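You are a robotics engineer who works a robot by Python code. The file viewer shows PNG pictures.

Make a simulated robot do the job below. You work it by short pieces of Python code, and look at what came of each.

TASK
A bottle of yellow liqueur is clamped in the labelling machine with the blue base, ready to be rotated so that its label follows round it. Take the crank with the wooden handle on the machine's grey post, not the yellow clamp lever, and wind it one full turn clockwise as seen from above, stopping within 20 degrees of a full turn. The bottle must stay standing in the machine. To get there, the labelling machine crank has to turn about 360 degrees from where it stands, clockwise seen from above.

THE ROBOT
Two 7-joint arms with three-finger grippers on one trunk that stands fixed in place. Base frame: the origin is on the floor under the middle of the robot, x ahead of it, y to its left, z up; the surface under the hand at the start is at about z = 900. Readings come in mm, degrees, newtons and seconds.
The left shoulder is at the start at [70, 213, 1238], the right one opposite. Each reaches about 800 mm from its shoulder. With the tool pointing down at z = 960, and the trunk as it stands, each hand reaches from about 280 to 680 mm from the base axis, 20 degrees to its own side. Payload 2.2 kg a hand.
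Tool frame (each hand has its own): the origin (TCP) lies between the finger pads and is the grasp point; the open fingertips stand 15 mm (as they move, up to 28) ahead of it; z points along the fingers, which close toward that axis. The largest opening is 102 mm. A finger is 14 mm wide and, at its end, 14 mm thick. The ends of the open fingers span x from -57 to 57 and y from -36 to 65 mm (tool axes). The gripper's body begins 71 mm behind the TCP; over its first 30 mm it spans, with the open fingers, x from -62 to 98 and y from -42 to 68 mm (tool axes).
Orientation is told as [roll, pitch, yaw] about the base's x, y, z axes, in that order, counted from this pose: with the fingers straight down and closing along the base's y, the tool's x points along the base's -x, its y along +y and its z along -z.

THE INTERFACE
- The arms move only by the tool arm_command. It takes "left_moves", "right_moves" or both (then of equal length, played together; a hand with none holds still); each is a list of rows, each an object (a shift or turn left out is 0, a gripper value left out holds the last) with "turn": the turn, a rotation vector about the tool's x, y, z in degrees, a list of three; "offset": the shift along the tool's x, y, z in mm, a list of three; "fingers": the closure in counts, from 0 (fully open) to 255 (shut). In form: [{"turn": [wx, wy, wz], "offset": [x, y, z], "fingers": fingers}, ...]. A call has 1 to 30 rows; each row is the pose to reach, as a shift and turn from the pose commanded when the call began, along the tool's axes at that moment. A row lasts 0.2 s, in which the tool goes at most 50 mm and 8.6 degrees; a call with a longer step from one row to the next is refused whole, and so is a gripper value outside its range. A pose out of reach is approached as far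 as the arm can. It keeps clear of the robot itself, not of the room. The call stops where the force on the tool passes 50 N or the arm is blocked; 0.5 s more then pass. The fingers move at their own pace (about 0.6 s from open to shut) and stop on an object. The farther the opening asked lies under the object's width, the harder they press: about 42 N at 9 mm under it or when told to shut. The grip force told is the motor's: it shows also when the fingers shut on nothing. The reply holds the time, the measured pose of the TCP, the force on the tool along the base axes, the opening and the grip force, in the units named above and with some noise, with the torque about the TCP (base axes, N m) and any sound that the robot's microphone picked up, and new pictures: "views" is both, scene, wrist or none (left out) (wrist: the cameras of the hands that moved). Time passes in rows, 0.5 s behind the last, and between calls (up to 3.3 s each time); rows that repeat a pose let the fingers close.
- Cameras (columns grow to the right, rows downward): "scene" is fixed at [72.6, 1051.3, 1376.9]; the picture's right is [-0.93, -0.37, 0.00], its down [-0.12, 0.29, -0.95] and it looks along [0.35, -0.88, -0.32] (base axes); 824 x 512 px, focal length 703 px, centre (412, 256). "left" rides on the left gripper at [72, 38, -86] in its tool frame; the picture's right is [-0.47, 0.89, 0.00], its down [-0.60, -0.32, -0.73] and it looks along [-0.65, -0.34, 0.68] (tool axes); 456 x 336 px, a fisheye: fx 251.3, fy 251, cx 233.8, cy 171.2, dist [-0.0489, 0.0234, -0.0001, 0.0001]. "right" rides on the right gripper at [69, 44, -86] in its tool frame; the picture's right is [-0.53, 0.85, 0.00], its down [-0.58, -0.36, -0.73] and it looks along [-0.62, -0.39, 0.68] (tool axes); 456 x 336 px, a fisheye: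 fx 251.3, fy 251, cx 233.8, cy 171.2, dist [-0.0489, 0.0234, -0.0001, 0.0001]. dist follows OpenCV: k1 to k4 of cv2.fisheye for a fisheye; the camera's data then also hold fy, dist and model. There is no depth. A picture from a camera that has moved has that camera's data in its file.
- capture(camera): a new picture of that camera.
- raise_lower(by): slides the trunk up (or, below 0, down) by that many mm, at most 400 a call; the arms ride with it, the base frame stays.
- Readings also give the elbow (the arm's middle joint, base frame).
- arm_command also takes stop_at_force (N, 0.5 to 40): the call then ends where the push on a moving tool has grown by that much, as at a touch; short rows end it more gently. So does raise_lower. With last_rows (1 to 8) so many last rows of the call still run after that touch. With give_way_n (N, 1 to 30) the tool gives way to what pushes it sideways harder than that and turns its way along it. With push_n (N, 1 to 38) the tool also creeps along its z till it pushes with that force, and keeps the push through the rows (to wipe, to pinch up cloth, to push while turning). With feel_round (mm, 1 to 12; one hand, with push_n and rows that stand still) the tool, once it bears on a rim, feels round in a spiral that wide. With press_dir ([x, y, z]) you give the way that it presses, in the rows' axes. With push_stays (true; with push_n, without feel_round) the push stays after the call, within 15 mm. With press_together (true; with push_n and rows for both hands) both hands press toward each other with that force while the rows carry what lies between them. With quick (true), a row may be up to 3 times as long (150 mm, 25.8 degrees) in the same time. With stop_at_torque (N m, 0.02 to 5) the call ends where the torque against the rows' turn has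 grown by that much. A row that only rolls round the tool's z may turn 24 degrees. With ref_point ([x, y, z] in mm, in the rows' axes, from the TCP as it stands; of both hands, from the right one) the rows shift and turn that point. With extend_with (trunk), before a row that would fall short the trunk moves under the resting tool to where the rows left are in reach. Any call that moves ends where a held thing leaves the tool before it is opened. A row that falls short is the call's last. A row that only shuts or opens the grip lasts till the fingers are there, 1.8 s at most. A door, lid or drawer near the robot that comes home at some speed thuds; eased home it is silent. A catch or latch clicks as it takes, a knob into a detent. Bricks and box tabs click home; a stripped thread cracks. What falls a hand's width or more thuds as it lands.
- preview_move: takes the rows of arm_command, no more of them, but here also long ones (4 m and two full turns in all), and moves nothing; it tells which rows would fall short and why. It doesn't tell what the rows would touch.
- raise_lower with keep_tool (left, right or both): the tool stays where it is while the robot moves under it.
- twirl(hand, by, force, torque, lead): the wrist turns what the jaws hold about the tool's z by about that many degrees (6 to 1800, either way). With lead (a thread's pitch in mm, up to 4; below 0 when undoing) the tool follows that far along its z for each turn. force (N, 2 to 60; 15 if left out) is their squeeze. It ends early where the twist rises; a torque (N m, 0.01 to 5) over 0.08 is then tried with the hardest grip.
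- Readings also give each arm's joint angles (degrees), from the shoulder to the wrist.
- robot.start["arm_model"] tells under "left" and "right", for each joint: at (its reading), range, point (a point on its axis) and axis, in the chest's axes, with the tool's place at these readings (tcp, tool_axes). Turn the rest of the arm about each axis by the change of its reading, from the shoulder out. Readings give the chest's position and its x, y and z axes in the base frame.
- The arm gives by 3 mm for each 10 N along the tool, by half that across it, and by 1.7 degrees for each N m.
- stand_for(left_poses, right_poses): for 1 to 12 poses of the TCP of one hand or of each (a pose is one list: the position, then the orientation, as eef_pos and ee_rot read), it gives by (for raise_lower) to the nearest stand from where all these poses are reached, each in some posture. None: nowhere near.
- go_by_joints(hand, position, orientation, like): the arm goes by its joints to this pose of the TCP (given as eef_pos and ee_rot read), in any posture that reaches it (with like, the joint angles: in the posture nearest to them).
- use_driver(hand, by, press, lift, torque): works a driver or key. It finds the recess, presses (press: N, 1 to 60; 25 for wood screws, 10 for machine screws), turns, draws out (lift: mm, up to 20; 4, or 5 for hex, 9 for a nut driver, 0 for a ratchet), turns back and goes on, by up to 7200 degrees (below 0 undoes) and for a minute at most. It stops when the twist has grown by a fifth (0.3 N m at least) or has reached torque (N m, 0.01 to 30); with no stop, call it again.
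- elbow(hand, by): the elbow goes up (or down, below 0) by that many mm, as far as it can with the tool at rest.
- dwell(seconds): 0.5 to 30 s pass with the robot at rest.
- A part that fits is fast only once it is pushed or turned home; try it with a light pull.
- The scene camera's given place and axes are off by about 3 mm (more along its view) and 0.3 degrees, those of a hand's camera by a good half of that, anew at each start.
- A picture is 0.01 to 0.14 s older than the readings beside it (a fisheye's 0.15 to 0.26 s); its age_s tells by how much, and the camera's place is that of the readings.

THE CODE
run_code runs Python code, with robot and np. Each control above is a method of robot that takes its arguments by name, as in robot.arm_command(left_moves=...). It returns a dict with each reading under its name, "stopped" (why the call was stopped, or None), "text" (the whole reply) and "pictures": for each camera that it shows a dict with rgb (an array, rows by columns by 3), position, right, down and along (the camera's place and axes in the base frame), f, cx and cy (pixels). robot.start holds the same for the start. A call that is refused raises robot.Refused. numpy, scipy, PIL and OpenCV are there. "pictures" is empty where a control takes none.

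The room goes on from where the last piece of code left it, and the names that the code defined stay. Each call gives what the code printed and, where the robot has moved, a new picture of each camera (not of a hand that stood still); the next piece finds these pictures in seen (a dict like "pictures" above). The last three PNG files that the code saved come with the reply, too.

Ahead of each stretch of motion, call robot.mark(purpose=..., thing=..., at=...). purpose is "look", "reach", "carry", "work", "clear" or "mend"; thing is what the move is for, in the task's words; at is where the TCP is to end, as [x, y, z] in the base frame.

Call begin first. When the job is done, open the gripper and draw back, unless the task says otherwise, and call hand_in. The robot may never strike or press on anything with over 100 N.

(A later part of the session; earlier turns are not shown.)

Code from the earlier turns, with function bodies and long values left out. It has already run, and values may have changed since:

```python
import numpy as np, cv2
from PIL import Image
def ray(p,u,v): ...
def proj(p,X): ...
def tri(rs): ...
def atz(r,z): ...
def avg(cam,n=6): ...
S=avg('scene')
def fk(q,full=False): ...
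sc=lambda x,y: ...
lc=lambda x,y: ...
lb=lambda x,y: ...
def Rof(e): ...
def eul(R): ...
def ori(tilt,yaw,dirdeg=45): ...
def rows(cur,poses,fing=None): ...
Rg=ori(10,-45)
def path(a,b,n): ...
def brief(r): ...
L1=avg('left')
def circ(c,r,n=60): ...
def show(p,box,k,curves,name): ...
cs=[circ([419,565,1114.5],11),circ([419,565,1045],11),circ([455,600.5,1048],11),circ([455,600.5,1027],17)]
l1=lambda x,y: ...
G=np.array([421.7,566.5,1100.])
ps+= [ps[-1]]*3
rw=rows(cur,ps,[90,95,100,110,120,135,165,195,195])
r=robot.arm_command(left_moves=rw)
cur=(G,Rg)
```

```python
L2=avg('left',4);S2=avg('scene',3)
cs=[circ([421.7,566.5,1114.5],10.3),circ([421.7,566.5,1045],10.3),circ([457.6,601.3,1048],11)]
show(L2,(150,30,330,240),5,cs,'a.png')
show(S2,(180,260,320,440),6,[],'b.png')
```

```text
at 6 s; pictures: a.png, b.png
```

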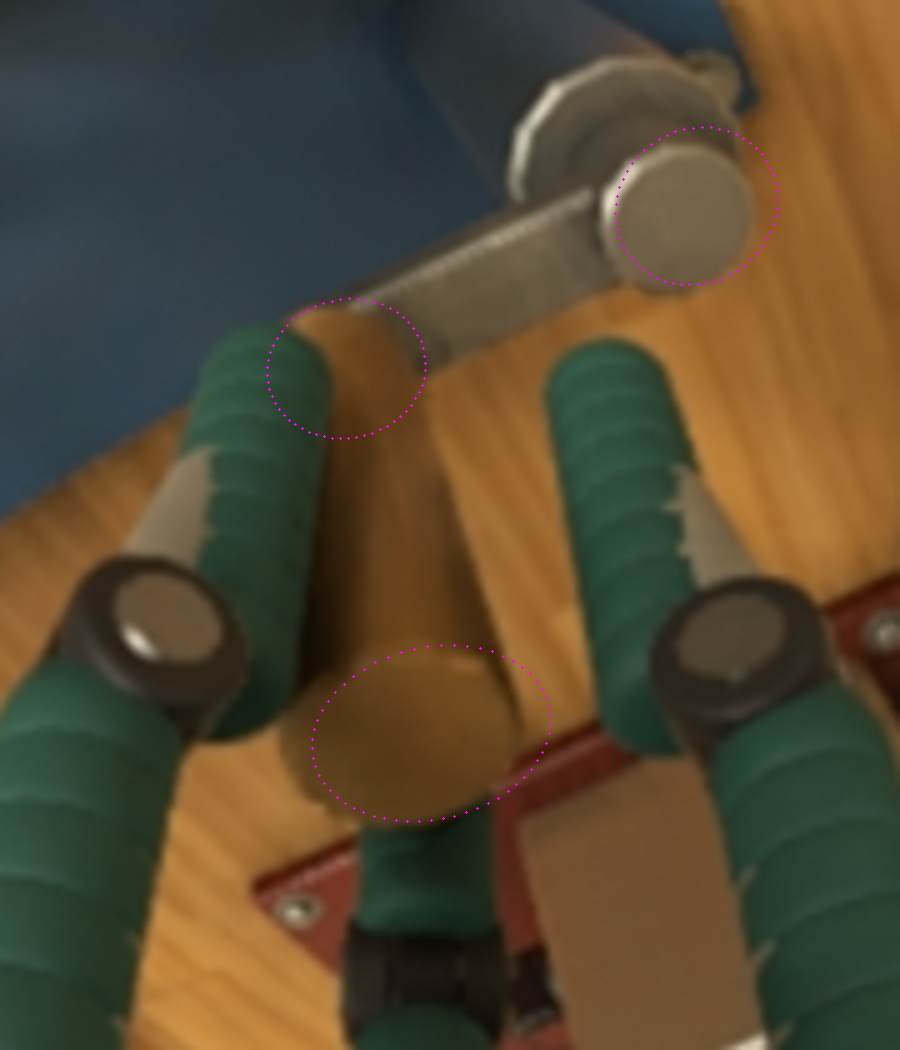

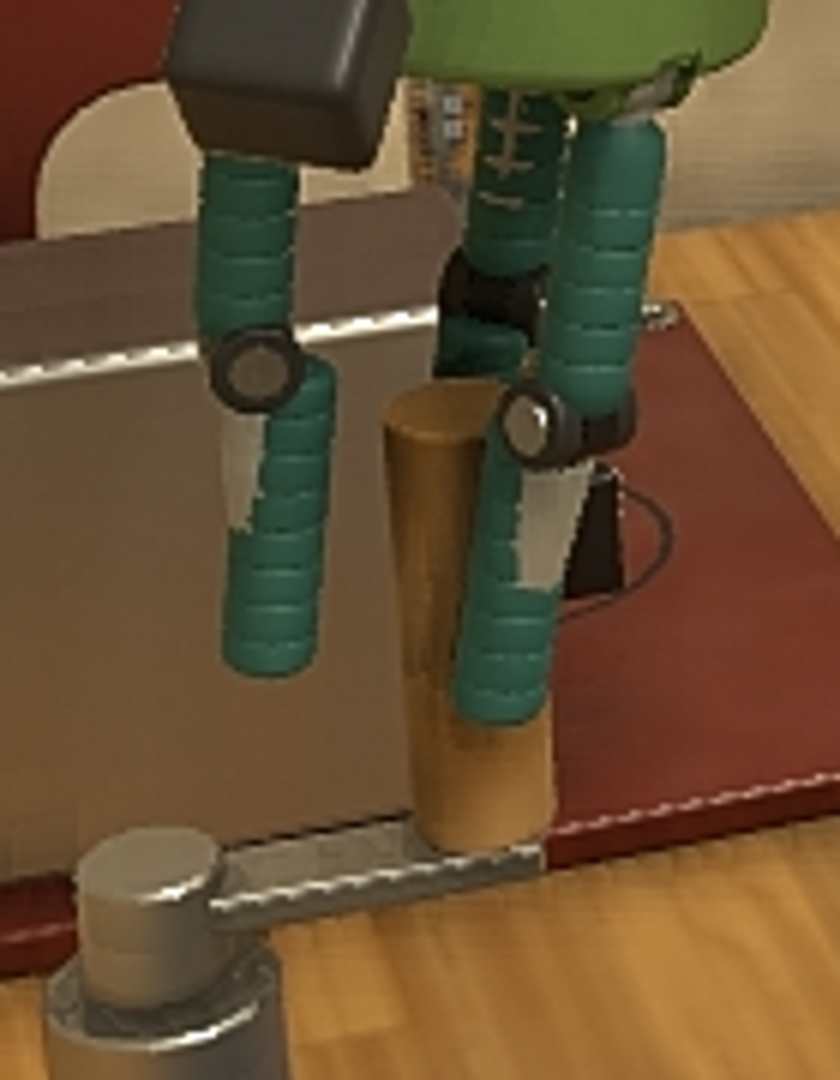

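```python
Rg=ori(8,-45)
G=G+np.array([-3.8,-4.0,0])
ps=path(cur,(G,Rg),3);ps+=[ps[-1]]*3
rw=rows(cur,ps,[195,195,208,208,208,208])
robot.mark(purpose='reach',thing='wooden handle of the labelling machine crank',at=[float(x) for x in G])
r=robot.arm_command(left_moves=rw)
brief(r);cur=(G,Rg)
L3=avg('left',4);S3=avg('scene',3)
show(L3,(150,30,330,240),5,cs,'a.png')
show(S3,(180,260,320,440),6,[],'b.png')
```

```text
{'time': 7.1, 'stopped': None, 'left_eef_pos': [422.6, 566.7, 1098.5], 'left_ee_rot': [9.0, 0.0, -45.0], 'left_ft_force': [7.7, 5.8, -0.4], 'left_moment': [0.28, -0.26, -0.02], 'left_width': 24.8, 'left_gripper_force': 39.5, 'left_joint angles': [-13.4, 108.4, 6.7, 84.4, 102.5, -78.0, -47.3], 'left_elbow': [121.5, 497.1, 1329.3], 'chest position': [2.7, 1.3, 1238.7]}
at 10 s; pictures: scene, a.png, b.png
```

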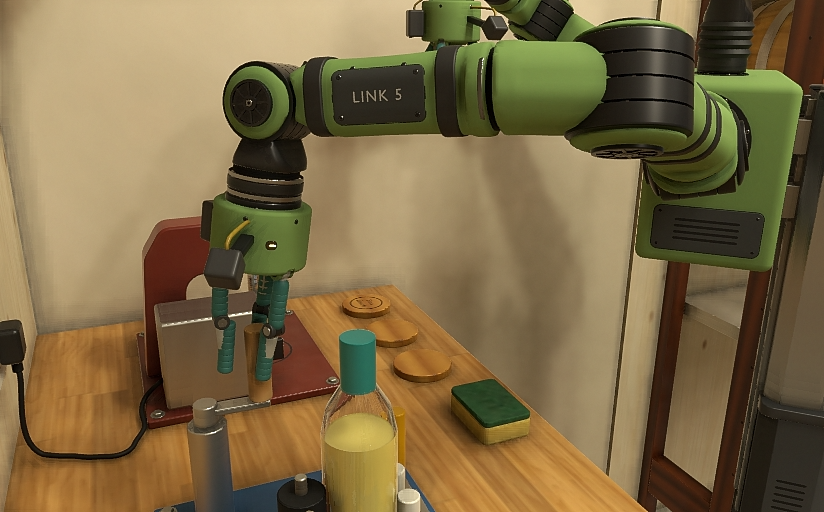

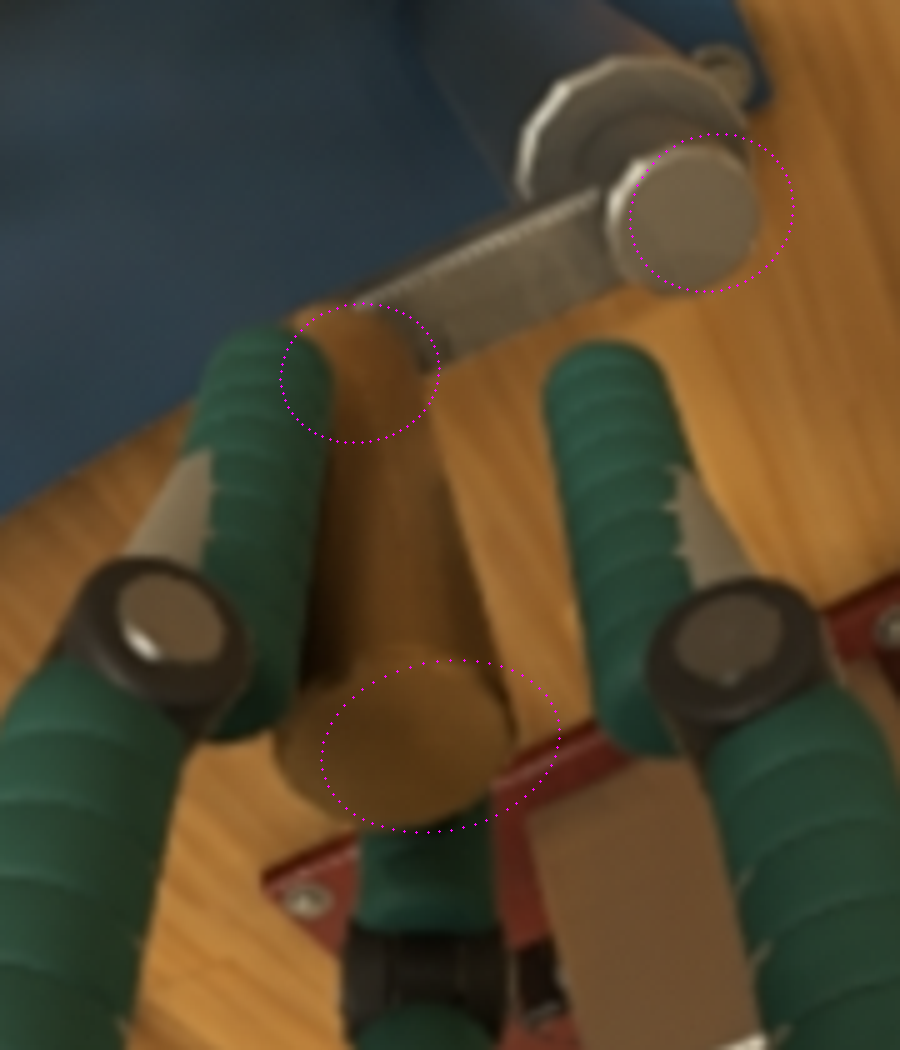

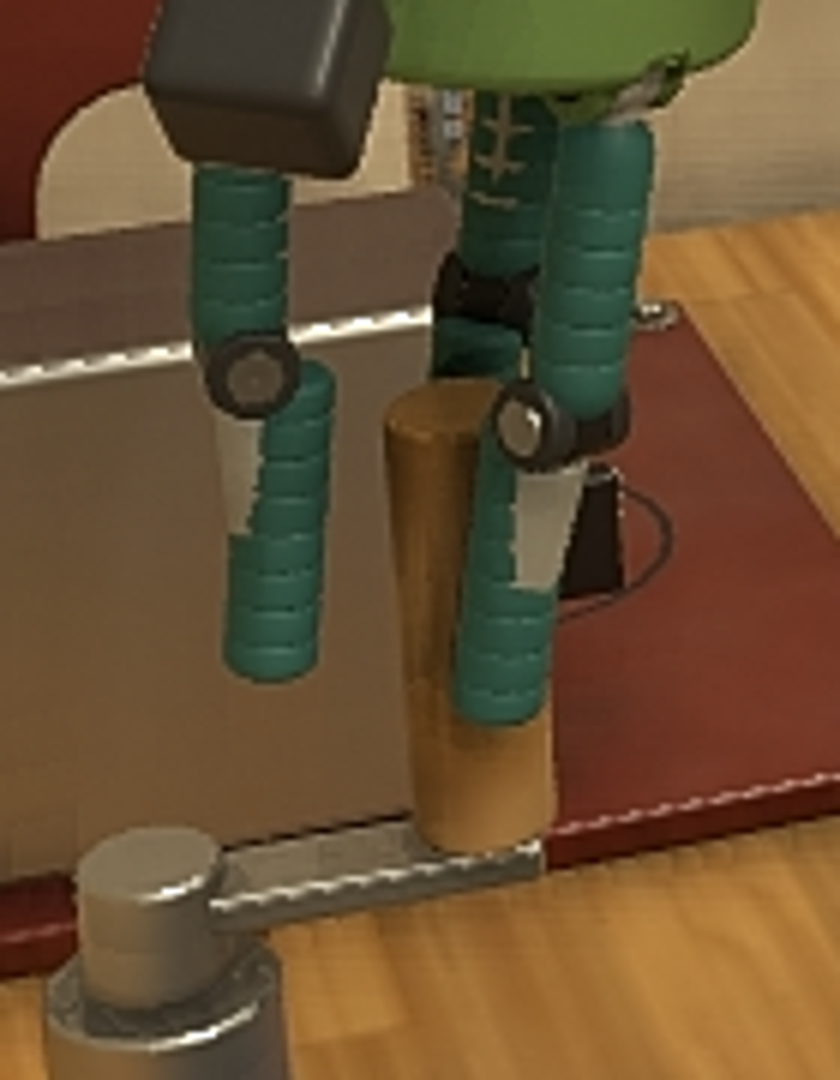

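```python
ps=[cur]*6
rw=rows(cur,ps,[172,172,172,207,207,207])
robot.mark(purpose='mend',thing='grip on the wooden crank handle',at=[float(x) for x in G])
r=robot.arm_command(left_moves=rw)
brief(r)
L3=avg('left',4);S3=avg('scene',3)
show(L3,(150,30,330,240),5,cs,'a.png')
show(S3,(180,260,320,440),6,[],'b.png')
```

```text
{'time': 17.9, 'stopped': None, 'left_eef_pos': [422.2, 566.5, 1098.6], 'left_ee_rot': [8.9, -0.1, -45.0], 'left_ft_force': [0.1, -0.8, -0.3], 'left_moment': [-0.04, 0.0, 0.0], 'left_width': 24.8, 'left_gripper_force': 33.8, 'left_joint angles': [-14.6, 108.7, 7.3, 83.6, 102.9, -77.7, -47.7], 'left_elbow': [127.1, 499.4, 1327.5], 'chest position': [-0.6, -0.1, 1238.7]}
at 20 s; pictures: scene, a.png, b.png
```

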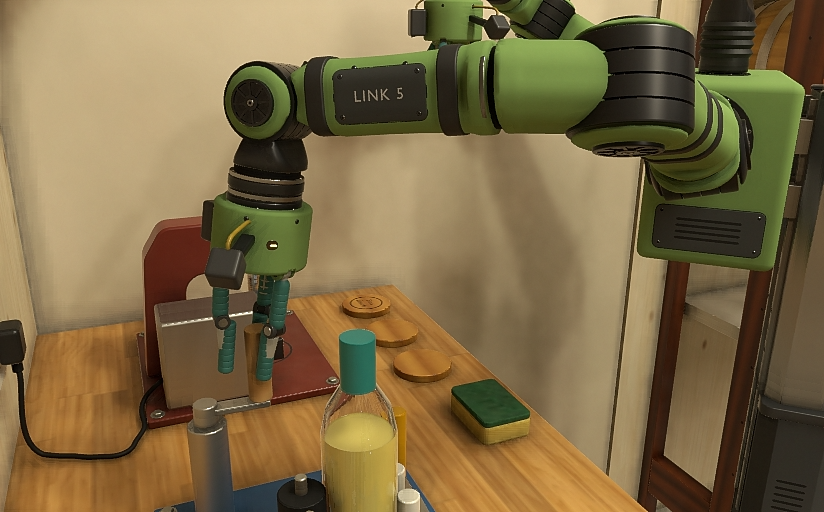

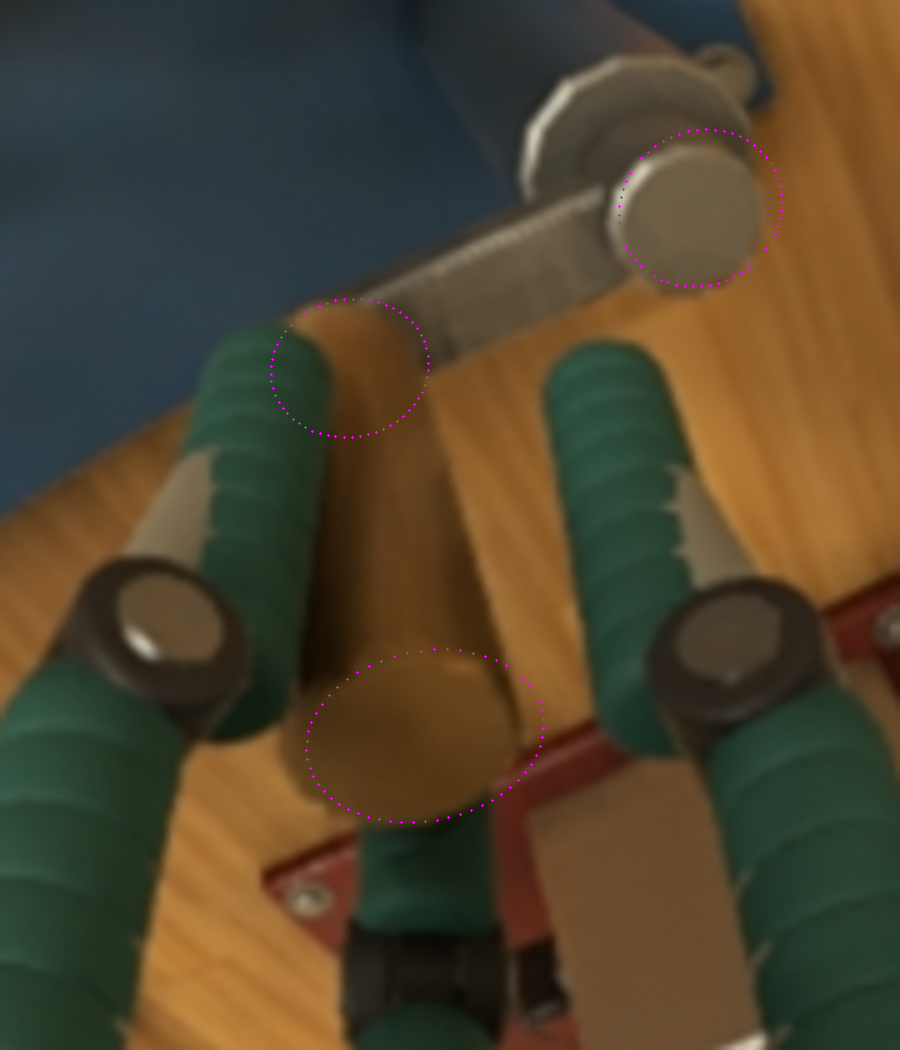

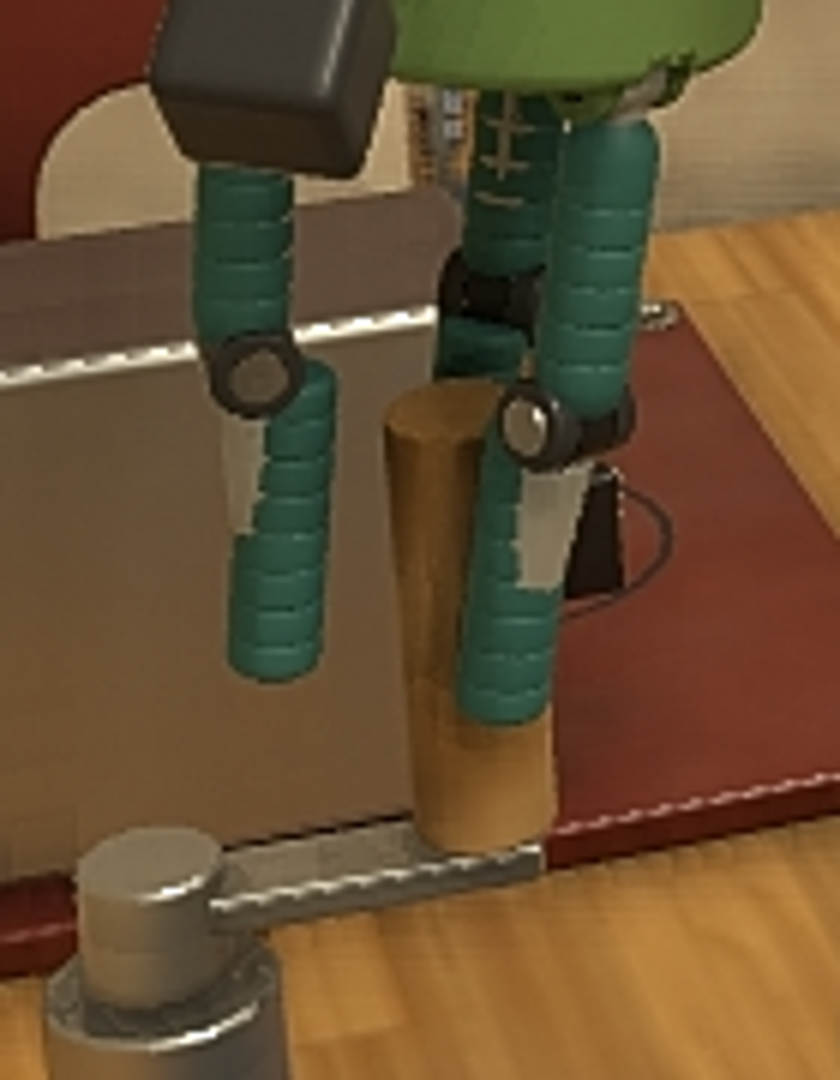

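```python
print(r['text'])
pm=np.array(r['left_eef_pos']);Rm=Rof(r['left_ee_rot'])
def finger_curves(p,R,rc,z0=-22,z1=22):
    out=[]
    for a in np.radians([90,210,330]):
        for z in (z0,0,z1):
            t=np.linspace(0,2*np.pi,30)
            loc=np.stack([rc*np.cos(a)+7*np.cos(t),rc*np.sin(a)+7*np.sin(t),np.full(30,z)],1)
            out.append(p+loc@R.T)
    return out
fc=finger_curves(pm,Rm,20.5)
show(L3,(150,30,330,240),5,fc+cs,'a.png')
show(S3,(180,260,320,440),6,fc+cs,'b.png')
```

```text
time: 17.9
left_eef_pos: [422.2, 566.5, 1098.6]
left_ee_rot: [8.9, -0.1, -45.0]
left_ft_force: [0.1, -0.8, -0.3]
left_mean force: [-0.19, -0.4, -0.26]
left_moment: [-0.04, 0.0, 0.0]
left_width: 24.8
left_gripper_force: 33.8
left_joint angles: [-14.6, 108.7, 7.3, 83.6, 102.9, -77.7, -47.7]
left_elbow: [127.1, 499.4, 1327.5]
right_eef_pos: [409.4, 57.9, 1271.8]
right_ee_rot: [0.1, 0.0, 0.1]
right_ft_force: [0.0, 0.2, -0.8]
right_mean force: [0.01, -0.03, 0.03]
right_moment: [-0.01, 0.02, 0.01]
right_width: 99.4
right_gripper_force: 0.1
right_joint angles: [117.0, 1.1, -76.7, 73.2, -66.7, 109.6, -100.5]
right_elbow: [338.1, -192.5, 1382.1]
left joints allow a turn about the tool's z of: [120.0, -250.0]
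trunk travel left (down, up): [-776.0, 164.0]
chest position: [-0.6, -0.1, 1238.7]
chest axes: [[1.0, 0.0, 0.0], [0.0, 1.0, 0.0001], [0.0, -0.0001, 1.0]]
at 20 s; pictures: a.png, b.png
```

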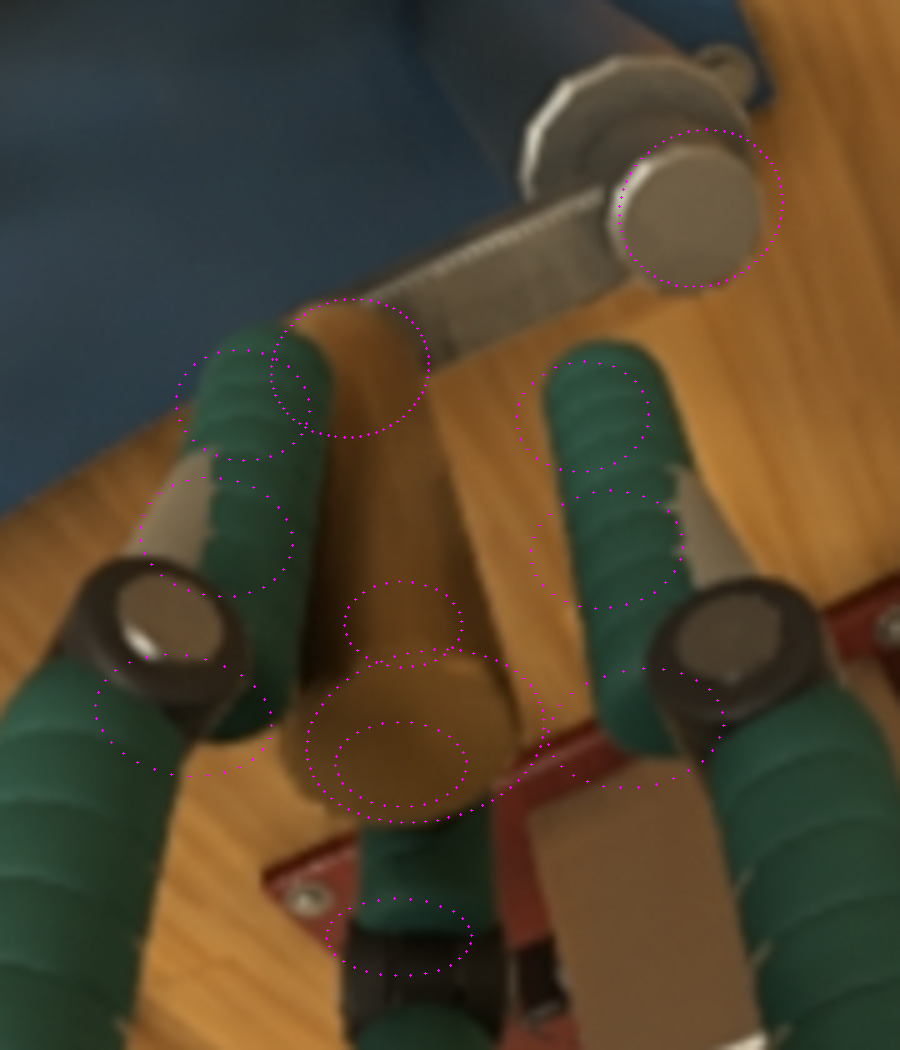

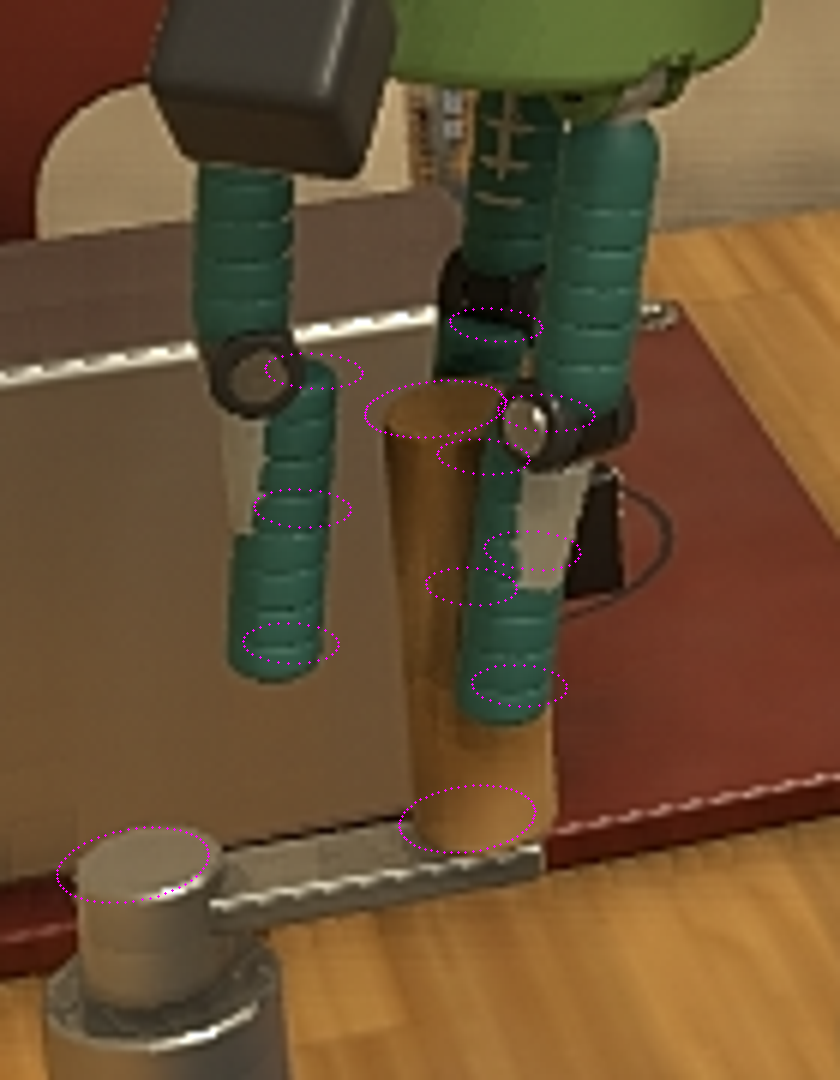

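```python
cur=(pm,Rm)
G=np.array([418.2,562.4,1098.6])
ps=[cur]+path(cur,(G,Rg),3);ps+=[ps[-1]]*4
rw=rows(cur,ps,[168,168,168,168,168,207,207,207])
robot.mark(purpose='mend',thing='grip on the wooden crank handle',at=[float(x) for x in G])
r=robot.arm_command(left_moves=rw)
brief(r);cur=(G,Rg)
L3=avg('left',4);S3=avg('scene',3)
show(L3,(150,30,330,240),5,[],'a.png')
show(S3,(180,260,320,440),6,[],'b.png')
```

```text
{'time': 23.5, 'stopped': None, 'left_eef_pos': [418.1, 562.2, 1099.9], 'left_ee_rot': [7.2, 0.1, -44.9], 'left_ft_force': [8.9, 8.7, 2.2], 'left_moment': [0.0, 0.11, 0.0], 'left_width': 21.0, 'left_gripper_force': 17.1, 'left_joint angles': [-13.4, 108.6, 6.9, 84.3, 103.6, -79.6, -47.5], 'left_elbow': [119.9, 501.0, 1329.1], 'chest position': [1.8, 2.8, 1239.6]}
at 24 s; pictures: scene, left, a.png, b.png
```

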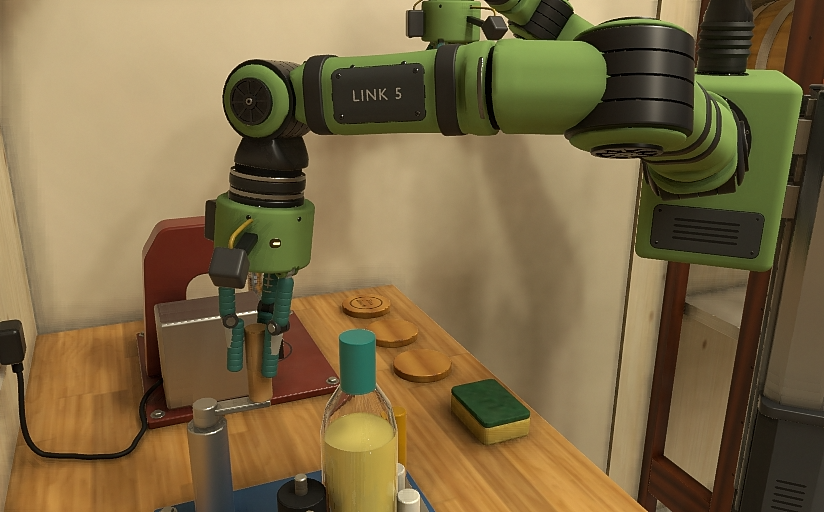

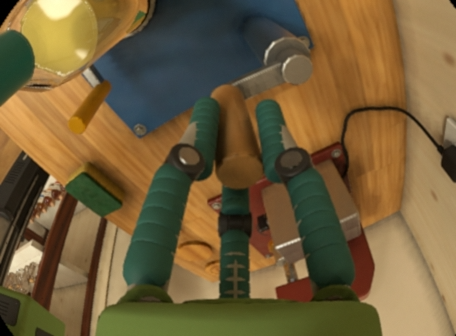

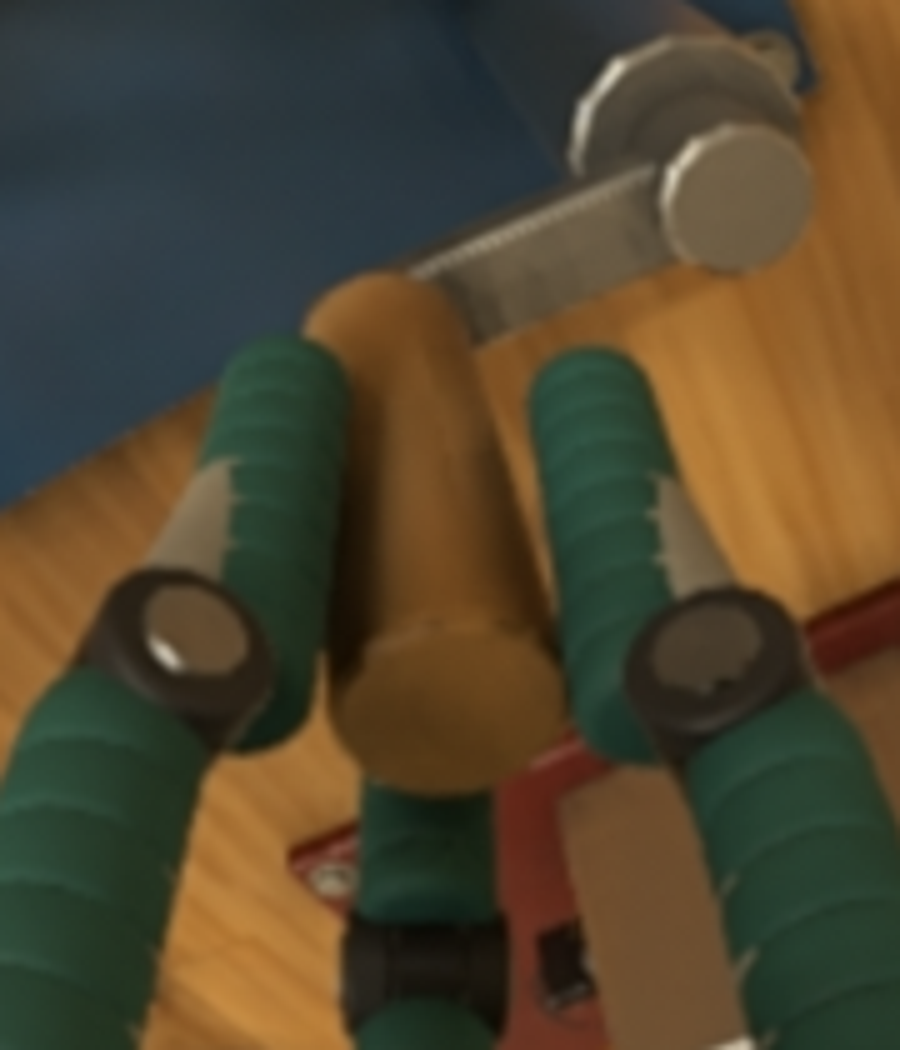

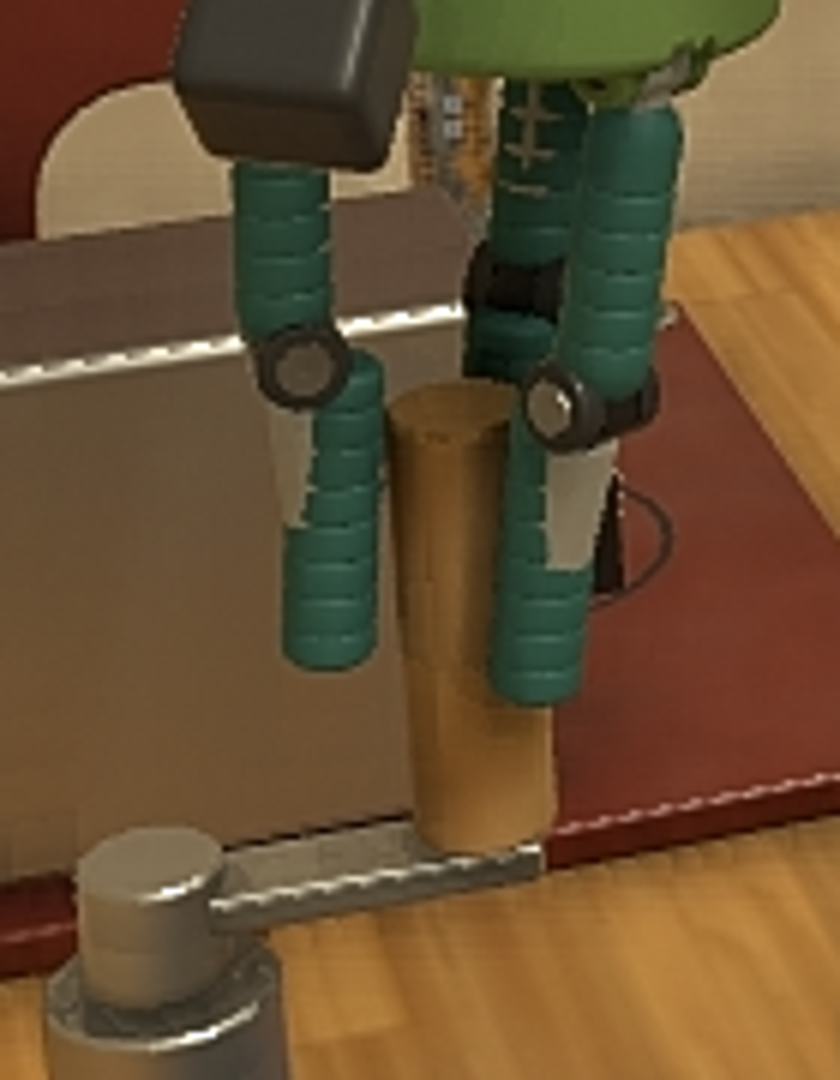

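```python
Rw=ori(7.1,-45)
cur=(np.array([413.9,558.4,1100.0]),Rw)
H0=np.array([418.0,562.2]);hub=H0+np.array([35.9,34.8]);Rr=50.0
a0=np.arctan2(*(H0-hub)[::-1])
def cp(deg): 
    a=a0-np.radians(deg);return np.array([hub[0]+Rr*np.cos(a),hub[1]+Rr*np.sin(a),1100.0])
print(robot.preview_move(left_moves=rows(cur,[(cp(d),Rw) for d in range(0,370,15)]))['text'])
degs=[0,3,9,18,29,41,53,65,76,85,90]
ps=[(cp(d),Rw) for d in degs]
robot.mark(purpose='work',thing='labelling machine crank, one full turn clockwise',at=[float(x) for x in cp(90)])
r=robot.arm_command(left_moves=rows(cur,ps,213))
brief(r);cur=ps[-1];print(cur[0])
```

```text
every row is in reach
{'time': 26.3, 'stopped': None, 'left_eef_pos': [416.7, 628.9, 1100.2], 'left_ee_rot': [5.7, 0.7, -45.3], 'left_ft_force': [-4.7, -5.7, -0.3], 'left_moment': [-0.19, 0.6, -0.25], 'left_width': 20.5, 'left_gripper_force': 25.0, 'left_joint angles': [-29.9, 111.9, 14.2, 62.3, 112.0, -79.3, -65.6], 'left_elbow': [153.9, 489.7, 1327.9], 'chest position': [-0.6, -1.9, 1238.7]}
[ 419.09895595  632.90107705 1100.        ]
at 26 s; pictures: scene, right, left
```

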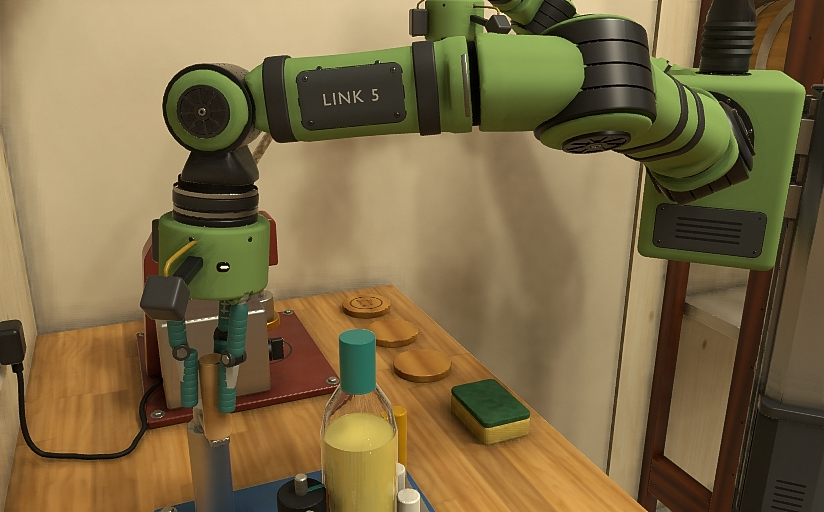

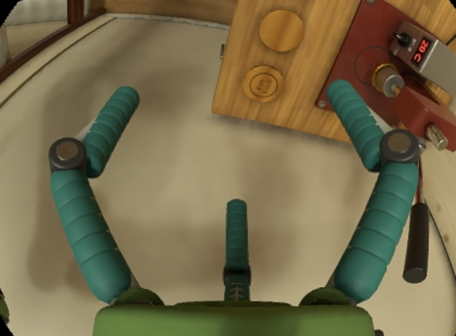

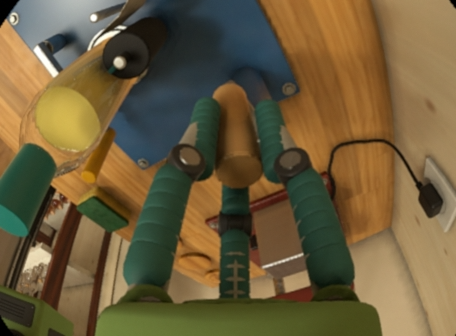

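```python
st=np.array([4,8]+[12]*21+[8,4,2],float);st*=274/st.sum()
degs=90+np.cumsum(st)
ps=[(cp(d),Rw) for d in degs]
rw=rows(cur,ps,209)
pv=robot.preview_move(left_moves=rw)['text'];print(pv)
if 'every row' in pv:
    robot.mark(purpose='work',thing='labelling machine crank, one full turn clockwise',at=[float(x) for x in cp(364)])
    r=robot.arm_command(left_moves=rw)
    print(r['text']);cur=ps[-1];print(cur[0])
    p=np.array(r['left_eef_pos'][:2])-hub;print('past start by',np.degrees(a0-np.arctan2(p[1],p[0])),np.linalg.norm(p))
```

```text
every row is in reach
time: 27.9
left_eef_pos: [450.5, 646.6, 1100.7]
left_ee_rot: [6.7, 0.5, -45.2]
left_ft_force: [3.5, -0.6, 0.3]
left_moment: [0.06, -0.13, 0.1]
left_width: 21.0
left_gripper_force: 23.3
left_joint angles: [-46.2, 118.4, 21.8, 46.9, 120.8, -78.0, -73.2]
left_elbow: [198.8, 475.3, 1324.3]
right_eef_pos: [411.2, 59.1, 1272.4]
right_ee_rot: [0.1, 0.1, 0.1]
right_ft_force: [-0.4, -0.3, 0.4]
right_moment: [0.0, 0.01, 0.02]
right_width: 99.4
right_gripper_force: 0.0
right_joint angles: [117.0, 1.1, -76.7, 73.2, -66.7, 109.6, -100.5]
right_elbow: [338.1, -192.5, 1382.1]
left joints allow a turn about the tool's z of: [100.0, -260.0]
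trunk travel left (down, up): [-776.0, 164.0]
chest position: [2.0, -0.1, 1238.0]
chest axes: [[1.0, -0.0002, -0.0016], [0.0002, 1.0, -0.0001], [0.0016, 0.0001, 1.0]]
stopped in row 7 (left hand): the held thing left the tool; the commanded pose is now the measured one
[ 415.65877806  564.78806209 1100.        ]
past start by -229.8127747380538 49.71639568593043
at 28 s; pictures: scene, left
```

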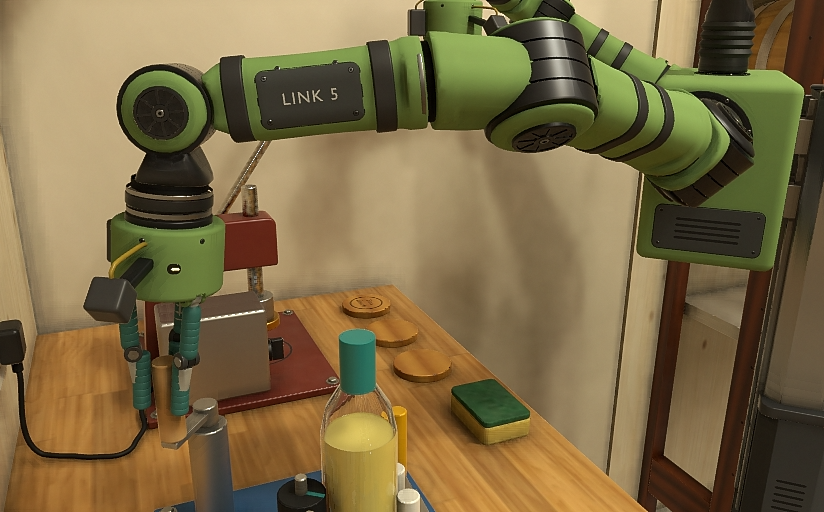

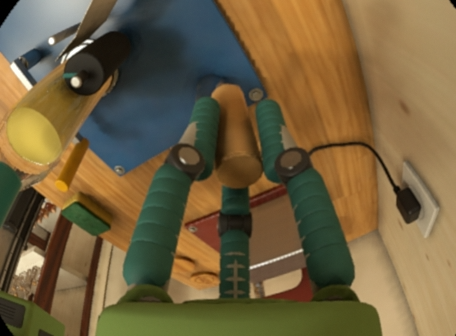

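```python
cur=(np.array(r['left_eef_pos']),Rof(r['left_ee_rot']))
Rw=ori(7.5,-45)
d0=130.2
st=np.array([4,8]+[12]*18+[8,4,2],float);st*=(364-d0)/st.sum()
degs=d0+np.cumsum(st)
ps=[(cp(d),Rw) for d in degs]
rw=rows(cur,ps)
pv=robot.preview_move(left_moves=rw)['text'];print(pv)
if 'every row' in pv:
    robot.mark(purpose='work',thing='labelling machine crank, one full turn clockwise',at=[float(x) for x in cp(364)])
    r=robot.arm_command(left_moves=rw)
    print(r['text']);cur=ps[-1];print(cur[0])
    p=np.array(r['left_eef_pos'][:2])-hub;print('past start by',np.degrees(a0-np.arctan2(p[1],p[0])),np.linalg.norm(p))
```

```text
every row is in reach
time: 33.2
left_eef_pos: [418.0, 561.9, 1098.8]
left_ee_rot: [6.4, 0.5, -45.8]
left_ft_force: [12.9, 1.1, 0.1]
left_moment: [-0.11, 0.58, -0.31]
left_width: 21.0
left_gripper_force: 22.4
left_joint angles: [-14.0, 110.1, 5.4, 83.2, 106.1, -78.7, -49.6]
left_elbow: [126.0, 499.0, 1334.3]
right_eef_pos: [413.3, 58.2, 1271.8]
right_ee_rot: [0.0, 0.3, 0.1]
right_ft_force: [0.5, -0.8, -0.5]
right_moment: [-0.01, 0.01, 0.01]
right_width: 99.4
right_gripper_force: 0.1
right_joint angles: [117.1, 1.1, -76.6, 73.1, -66.6, 109.7, -100.6]
right_elbow: [338.1, -192.5, 1382.1]
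left joints allow a turn about the tool's z of: [120.0, -250.0]
trunk travel left (down, up): [-776.0, 164.0]
chest position: [3.4, 0.2, 1238.1]
chest axes: [[1.0, 0.0, -0.0032], [0.0, 1.0, -0.0001], [0.0032, 0.0001, 1.0]]
[ 415.65877806  564.78806209 1100.        ]
past start by -0.2458169212412567 50.20776832323858
at 33 s; pictures: scene, right, left
```

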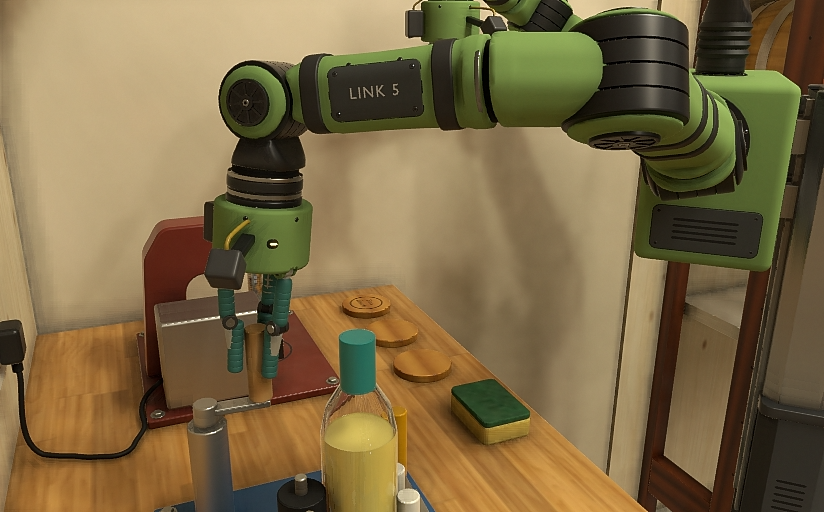

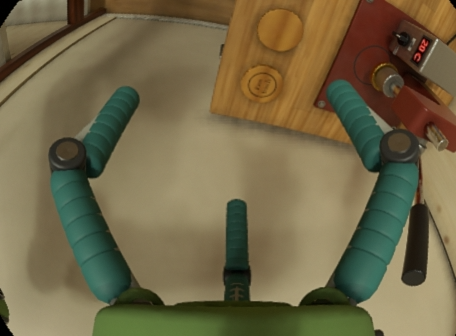

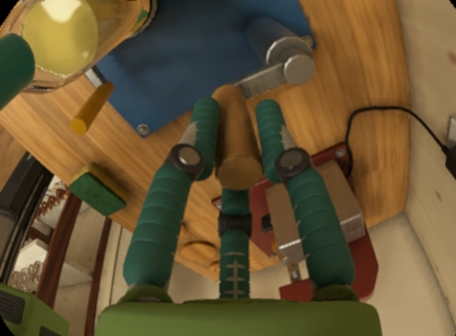

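```python
up=cur[0]+np.array([-18,-22,125.])
ps=[cur,cur]+path(cur,(up,Rw),7)
rw=rows(cur,ps,[150,100,70,40,10,0,0,0,0])
robot.mark(purpose='clear',thing='wooden handle of the labelling machine crank',at=[float(x) for x in up])
r=robot.arm_command(left_moves=rw)
brief(r);cur=ps[-1]
S4=avg('scene',4);L4=avg('left',4)
box=(150,300,470,512)
A=Image.fromarray(S['rgb']).crop(box).resize((960,636),Image.BICUBIC);B=Image.fromarray(S4['rgb']).crop(box).resize((960,636),Image.BICUBIC)
im=Image.new('RGB',(960,1272));im.paste(A,(0,0));im.paste(B,(0,636));im.save('a.png')
Image.fromarray(L4['rgb']).resize((1368,1008),Image.BICUBIC).save('b.png')
```

```text
{'time': 36.3, 'stopped': None, 'left_eef_pos': [393.0, 542.7, 1223.9], 'left_ee_rot': [7.1, 0.1, -45.2], 'left_ft_force': [-0.3, 0.0, 0.0], 'left_moment': [0.01, -0.03, -0.02], 'left_width': 99.9, 'left_gripper_force': 0.2, 'left_joint angles': [-2.4, 117.3, 8.6, 81.1, 111.7, -93.8, -49.7], 'left_elbow': [105.7, 478.3, 1378.7], 'chest position': [-0.4, -0.2, 1239.3]}
at 36 s; pictures: scene, right, left, a.png, b.png
```

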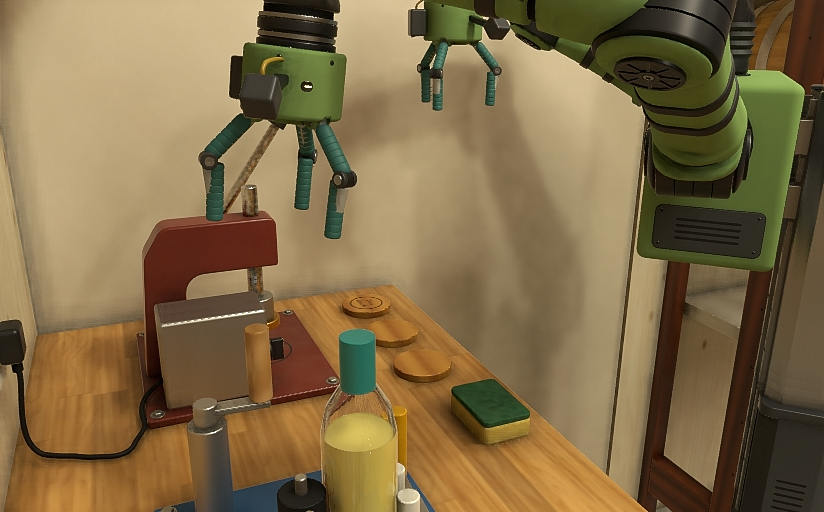

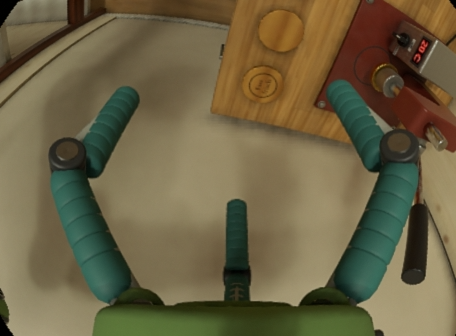

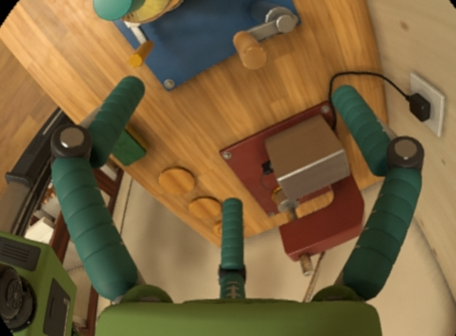

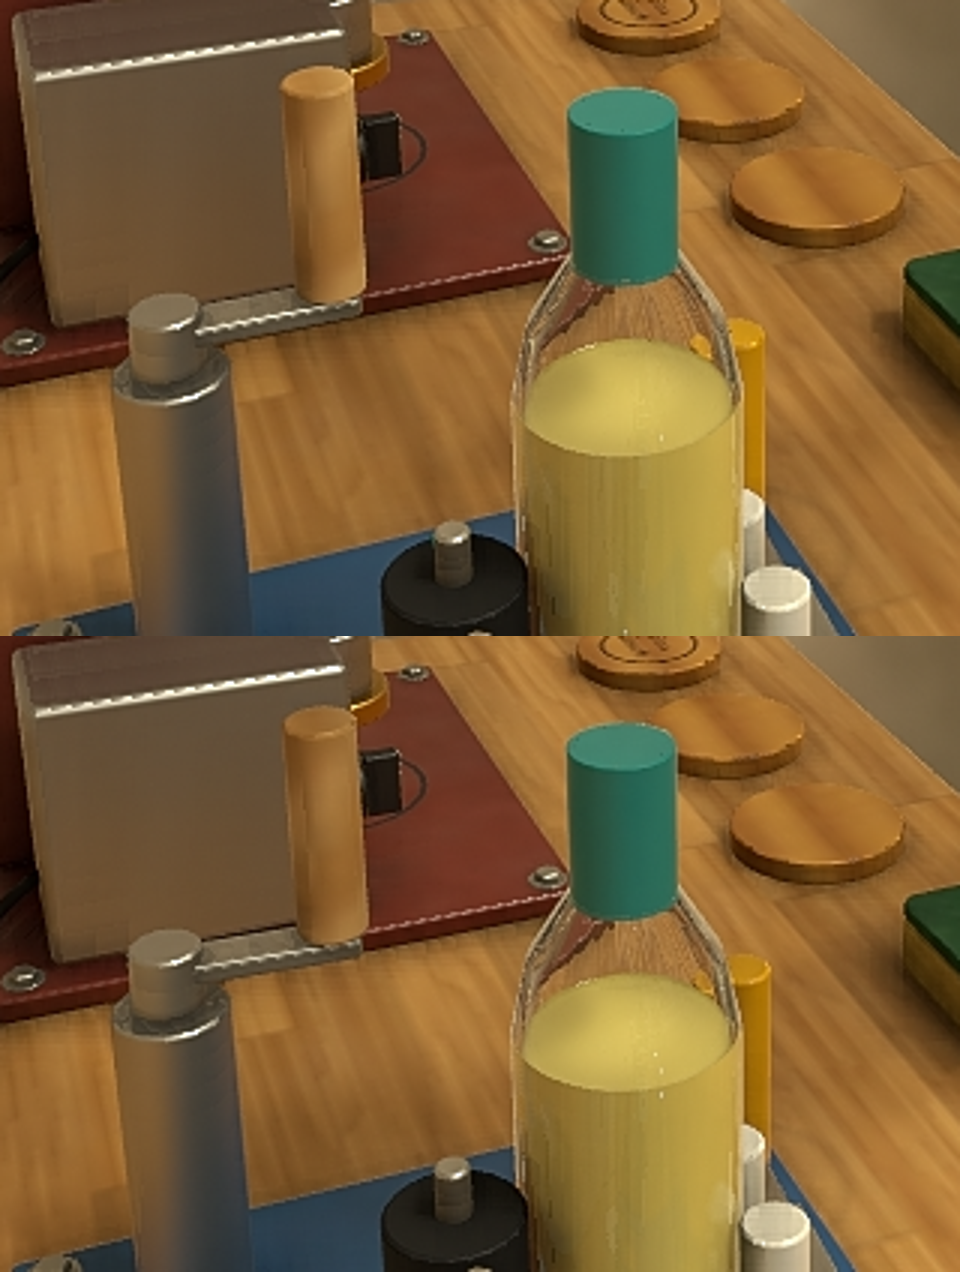

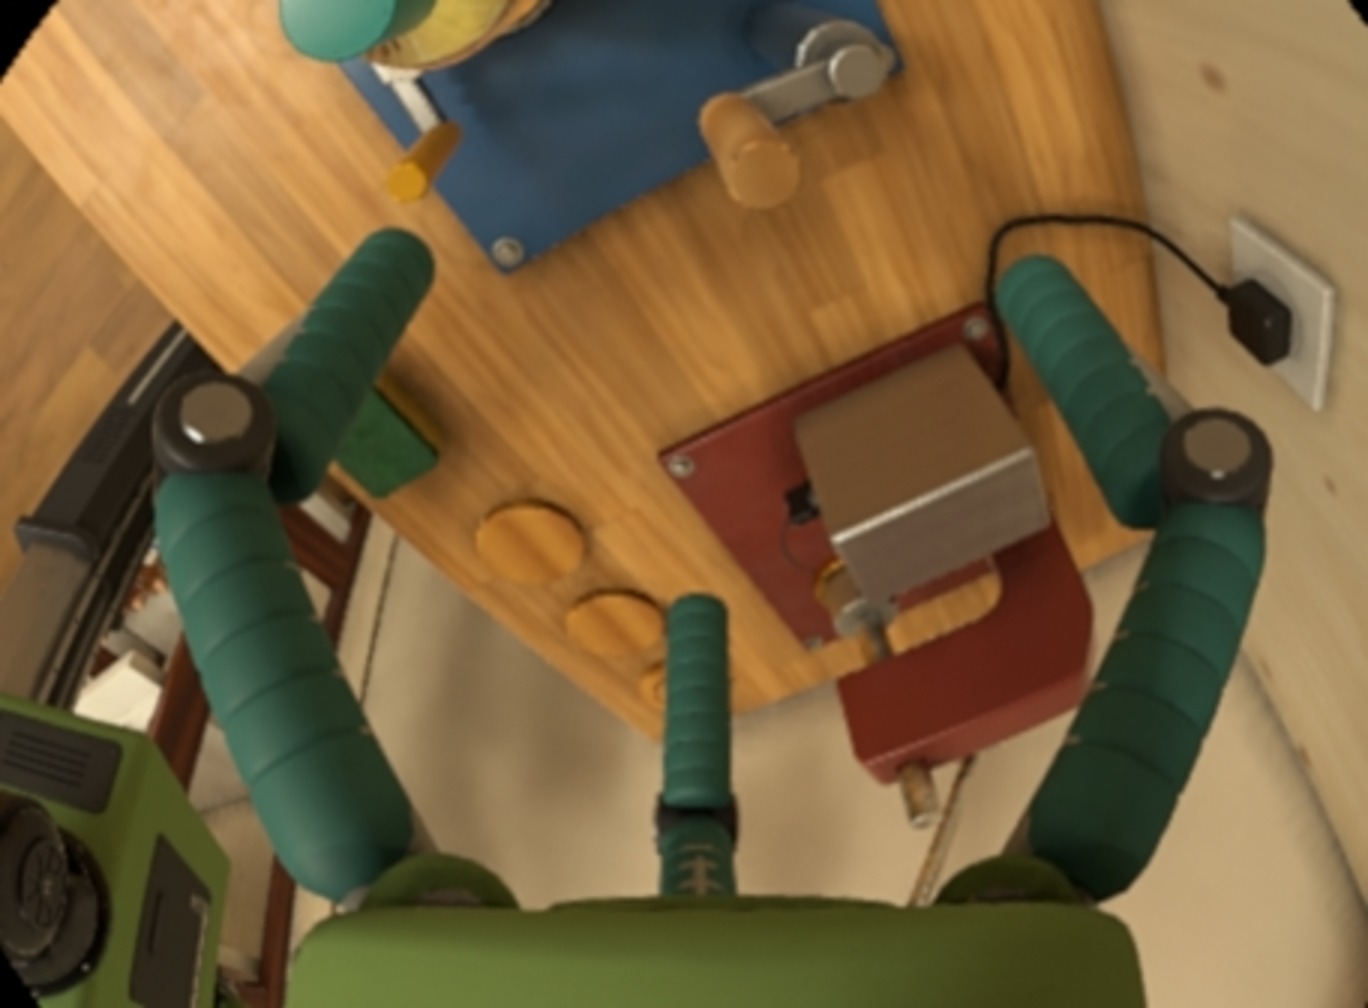

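```python
h=atz(ray(L4,765/3,172/3),1114);c=atz(ray(L4,858/3,69/3),1047)
h0=atz(l1(369,864),1114);c0=atz(l1(697,372),1047)
ang=lambda v:np.degrees(np.arctan2(v[1],v[0]))
print(h,c,np.linalg.norm((h-c)[:2]),'turned clockwise',360+ang(h0-c0)-ang(h-c))
```

```text
[ 419.09499063  566.13922441 1114.        ] [ 457.04677543  599.66122622 1047.        ] 50.636573486596696 turned clockwise 362.3254588474876
at 36 s; pictures: none, as the robot has not moved
```

Request:
hand_in()

```text
Handed in.
```

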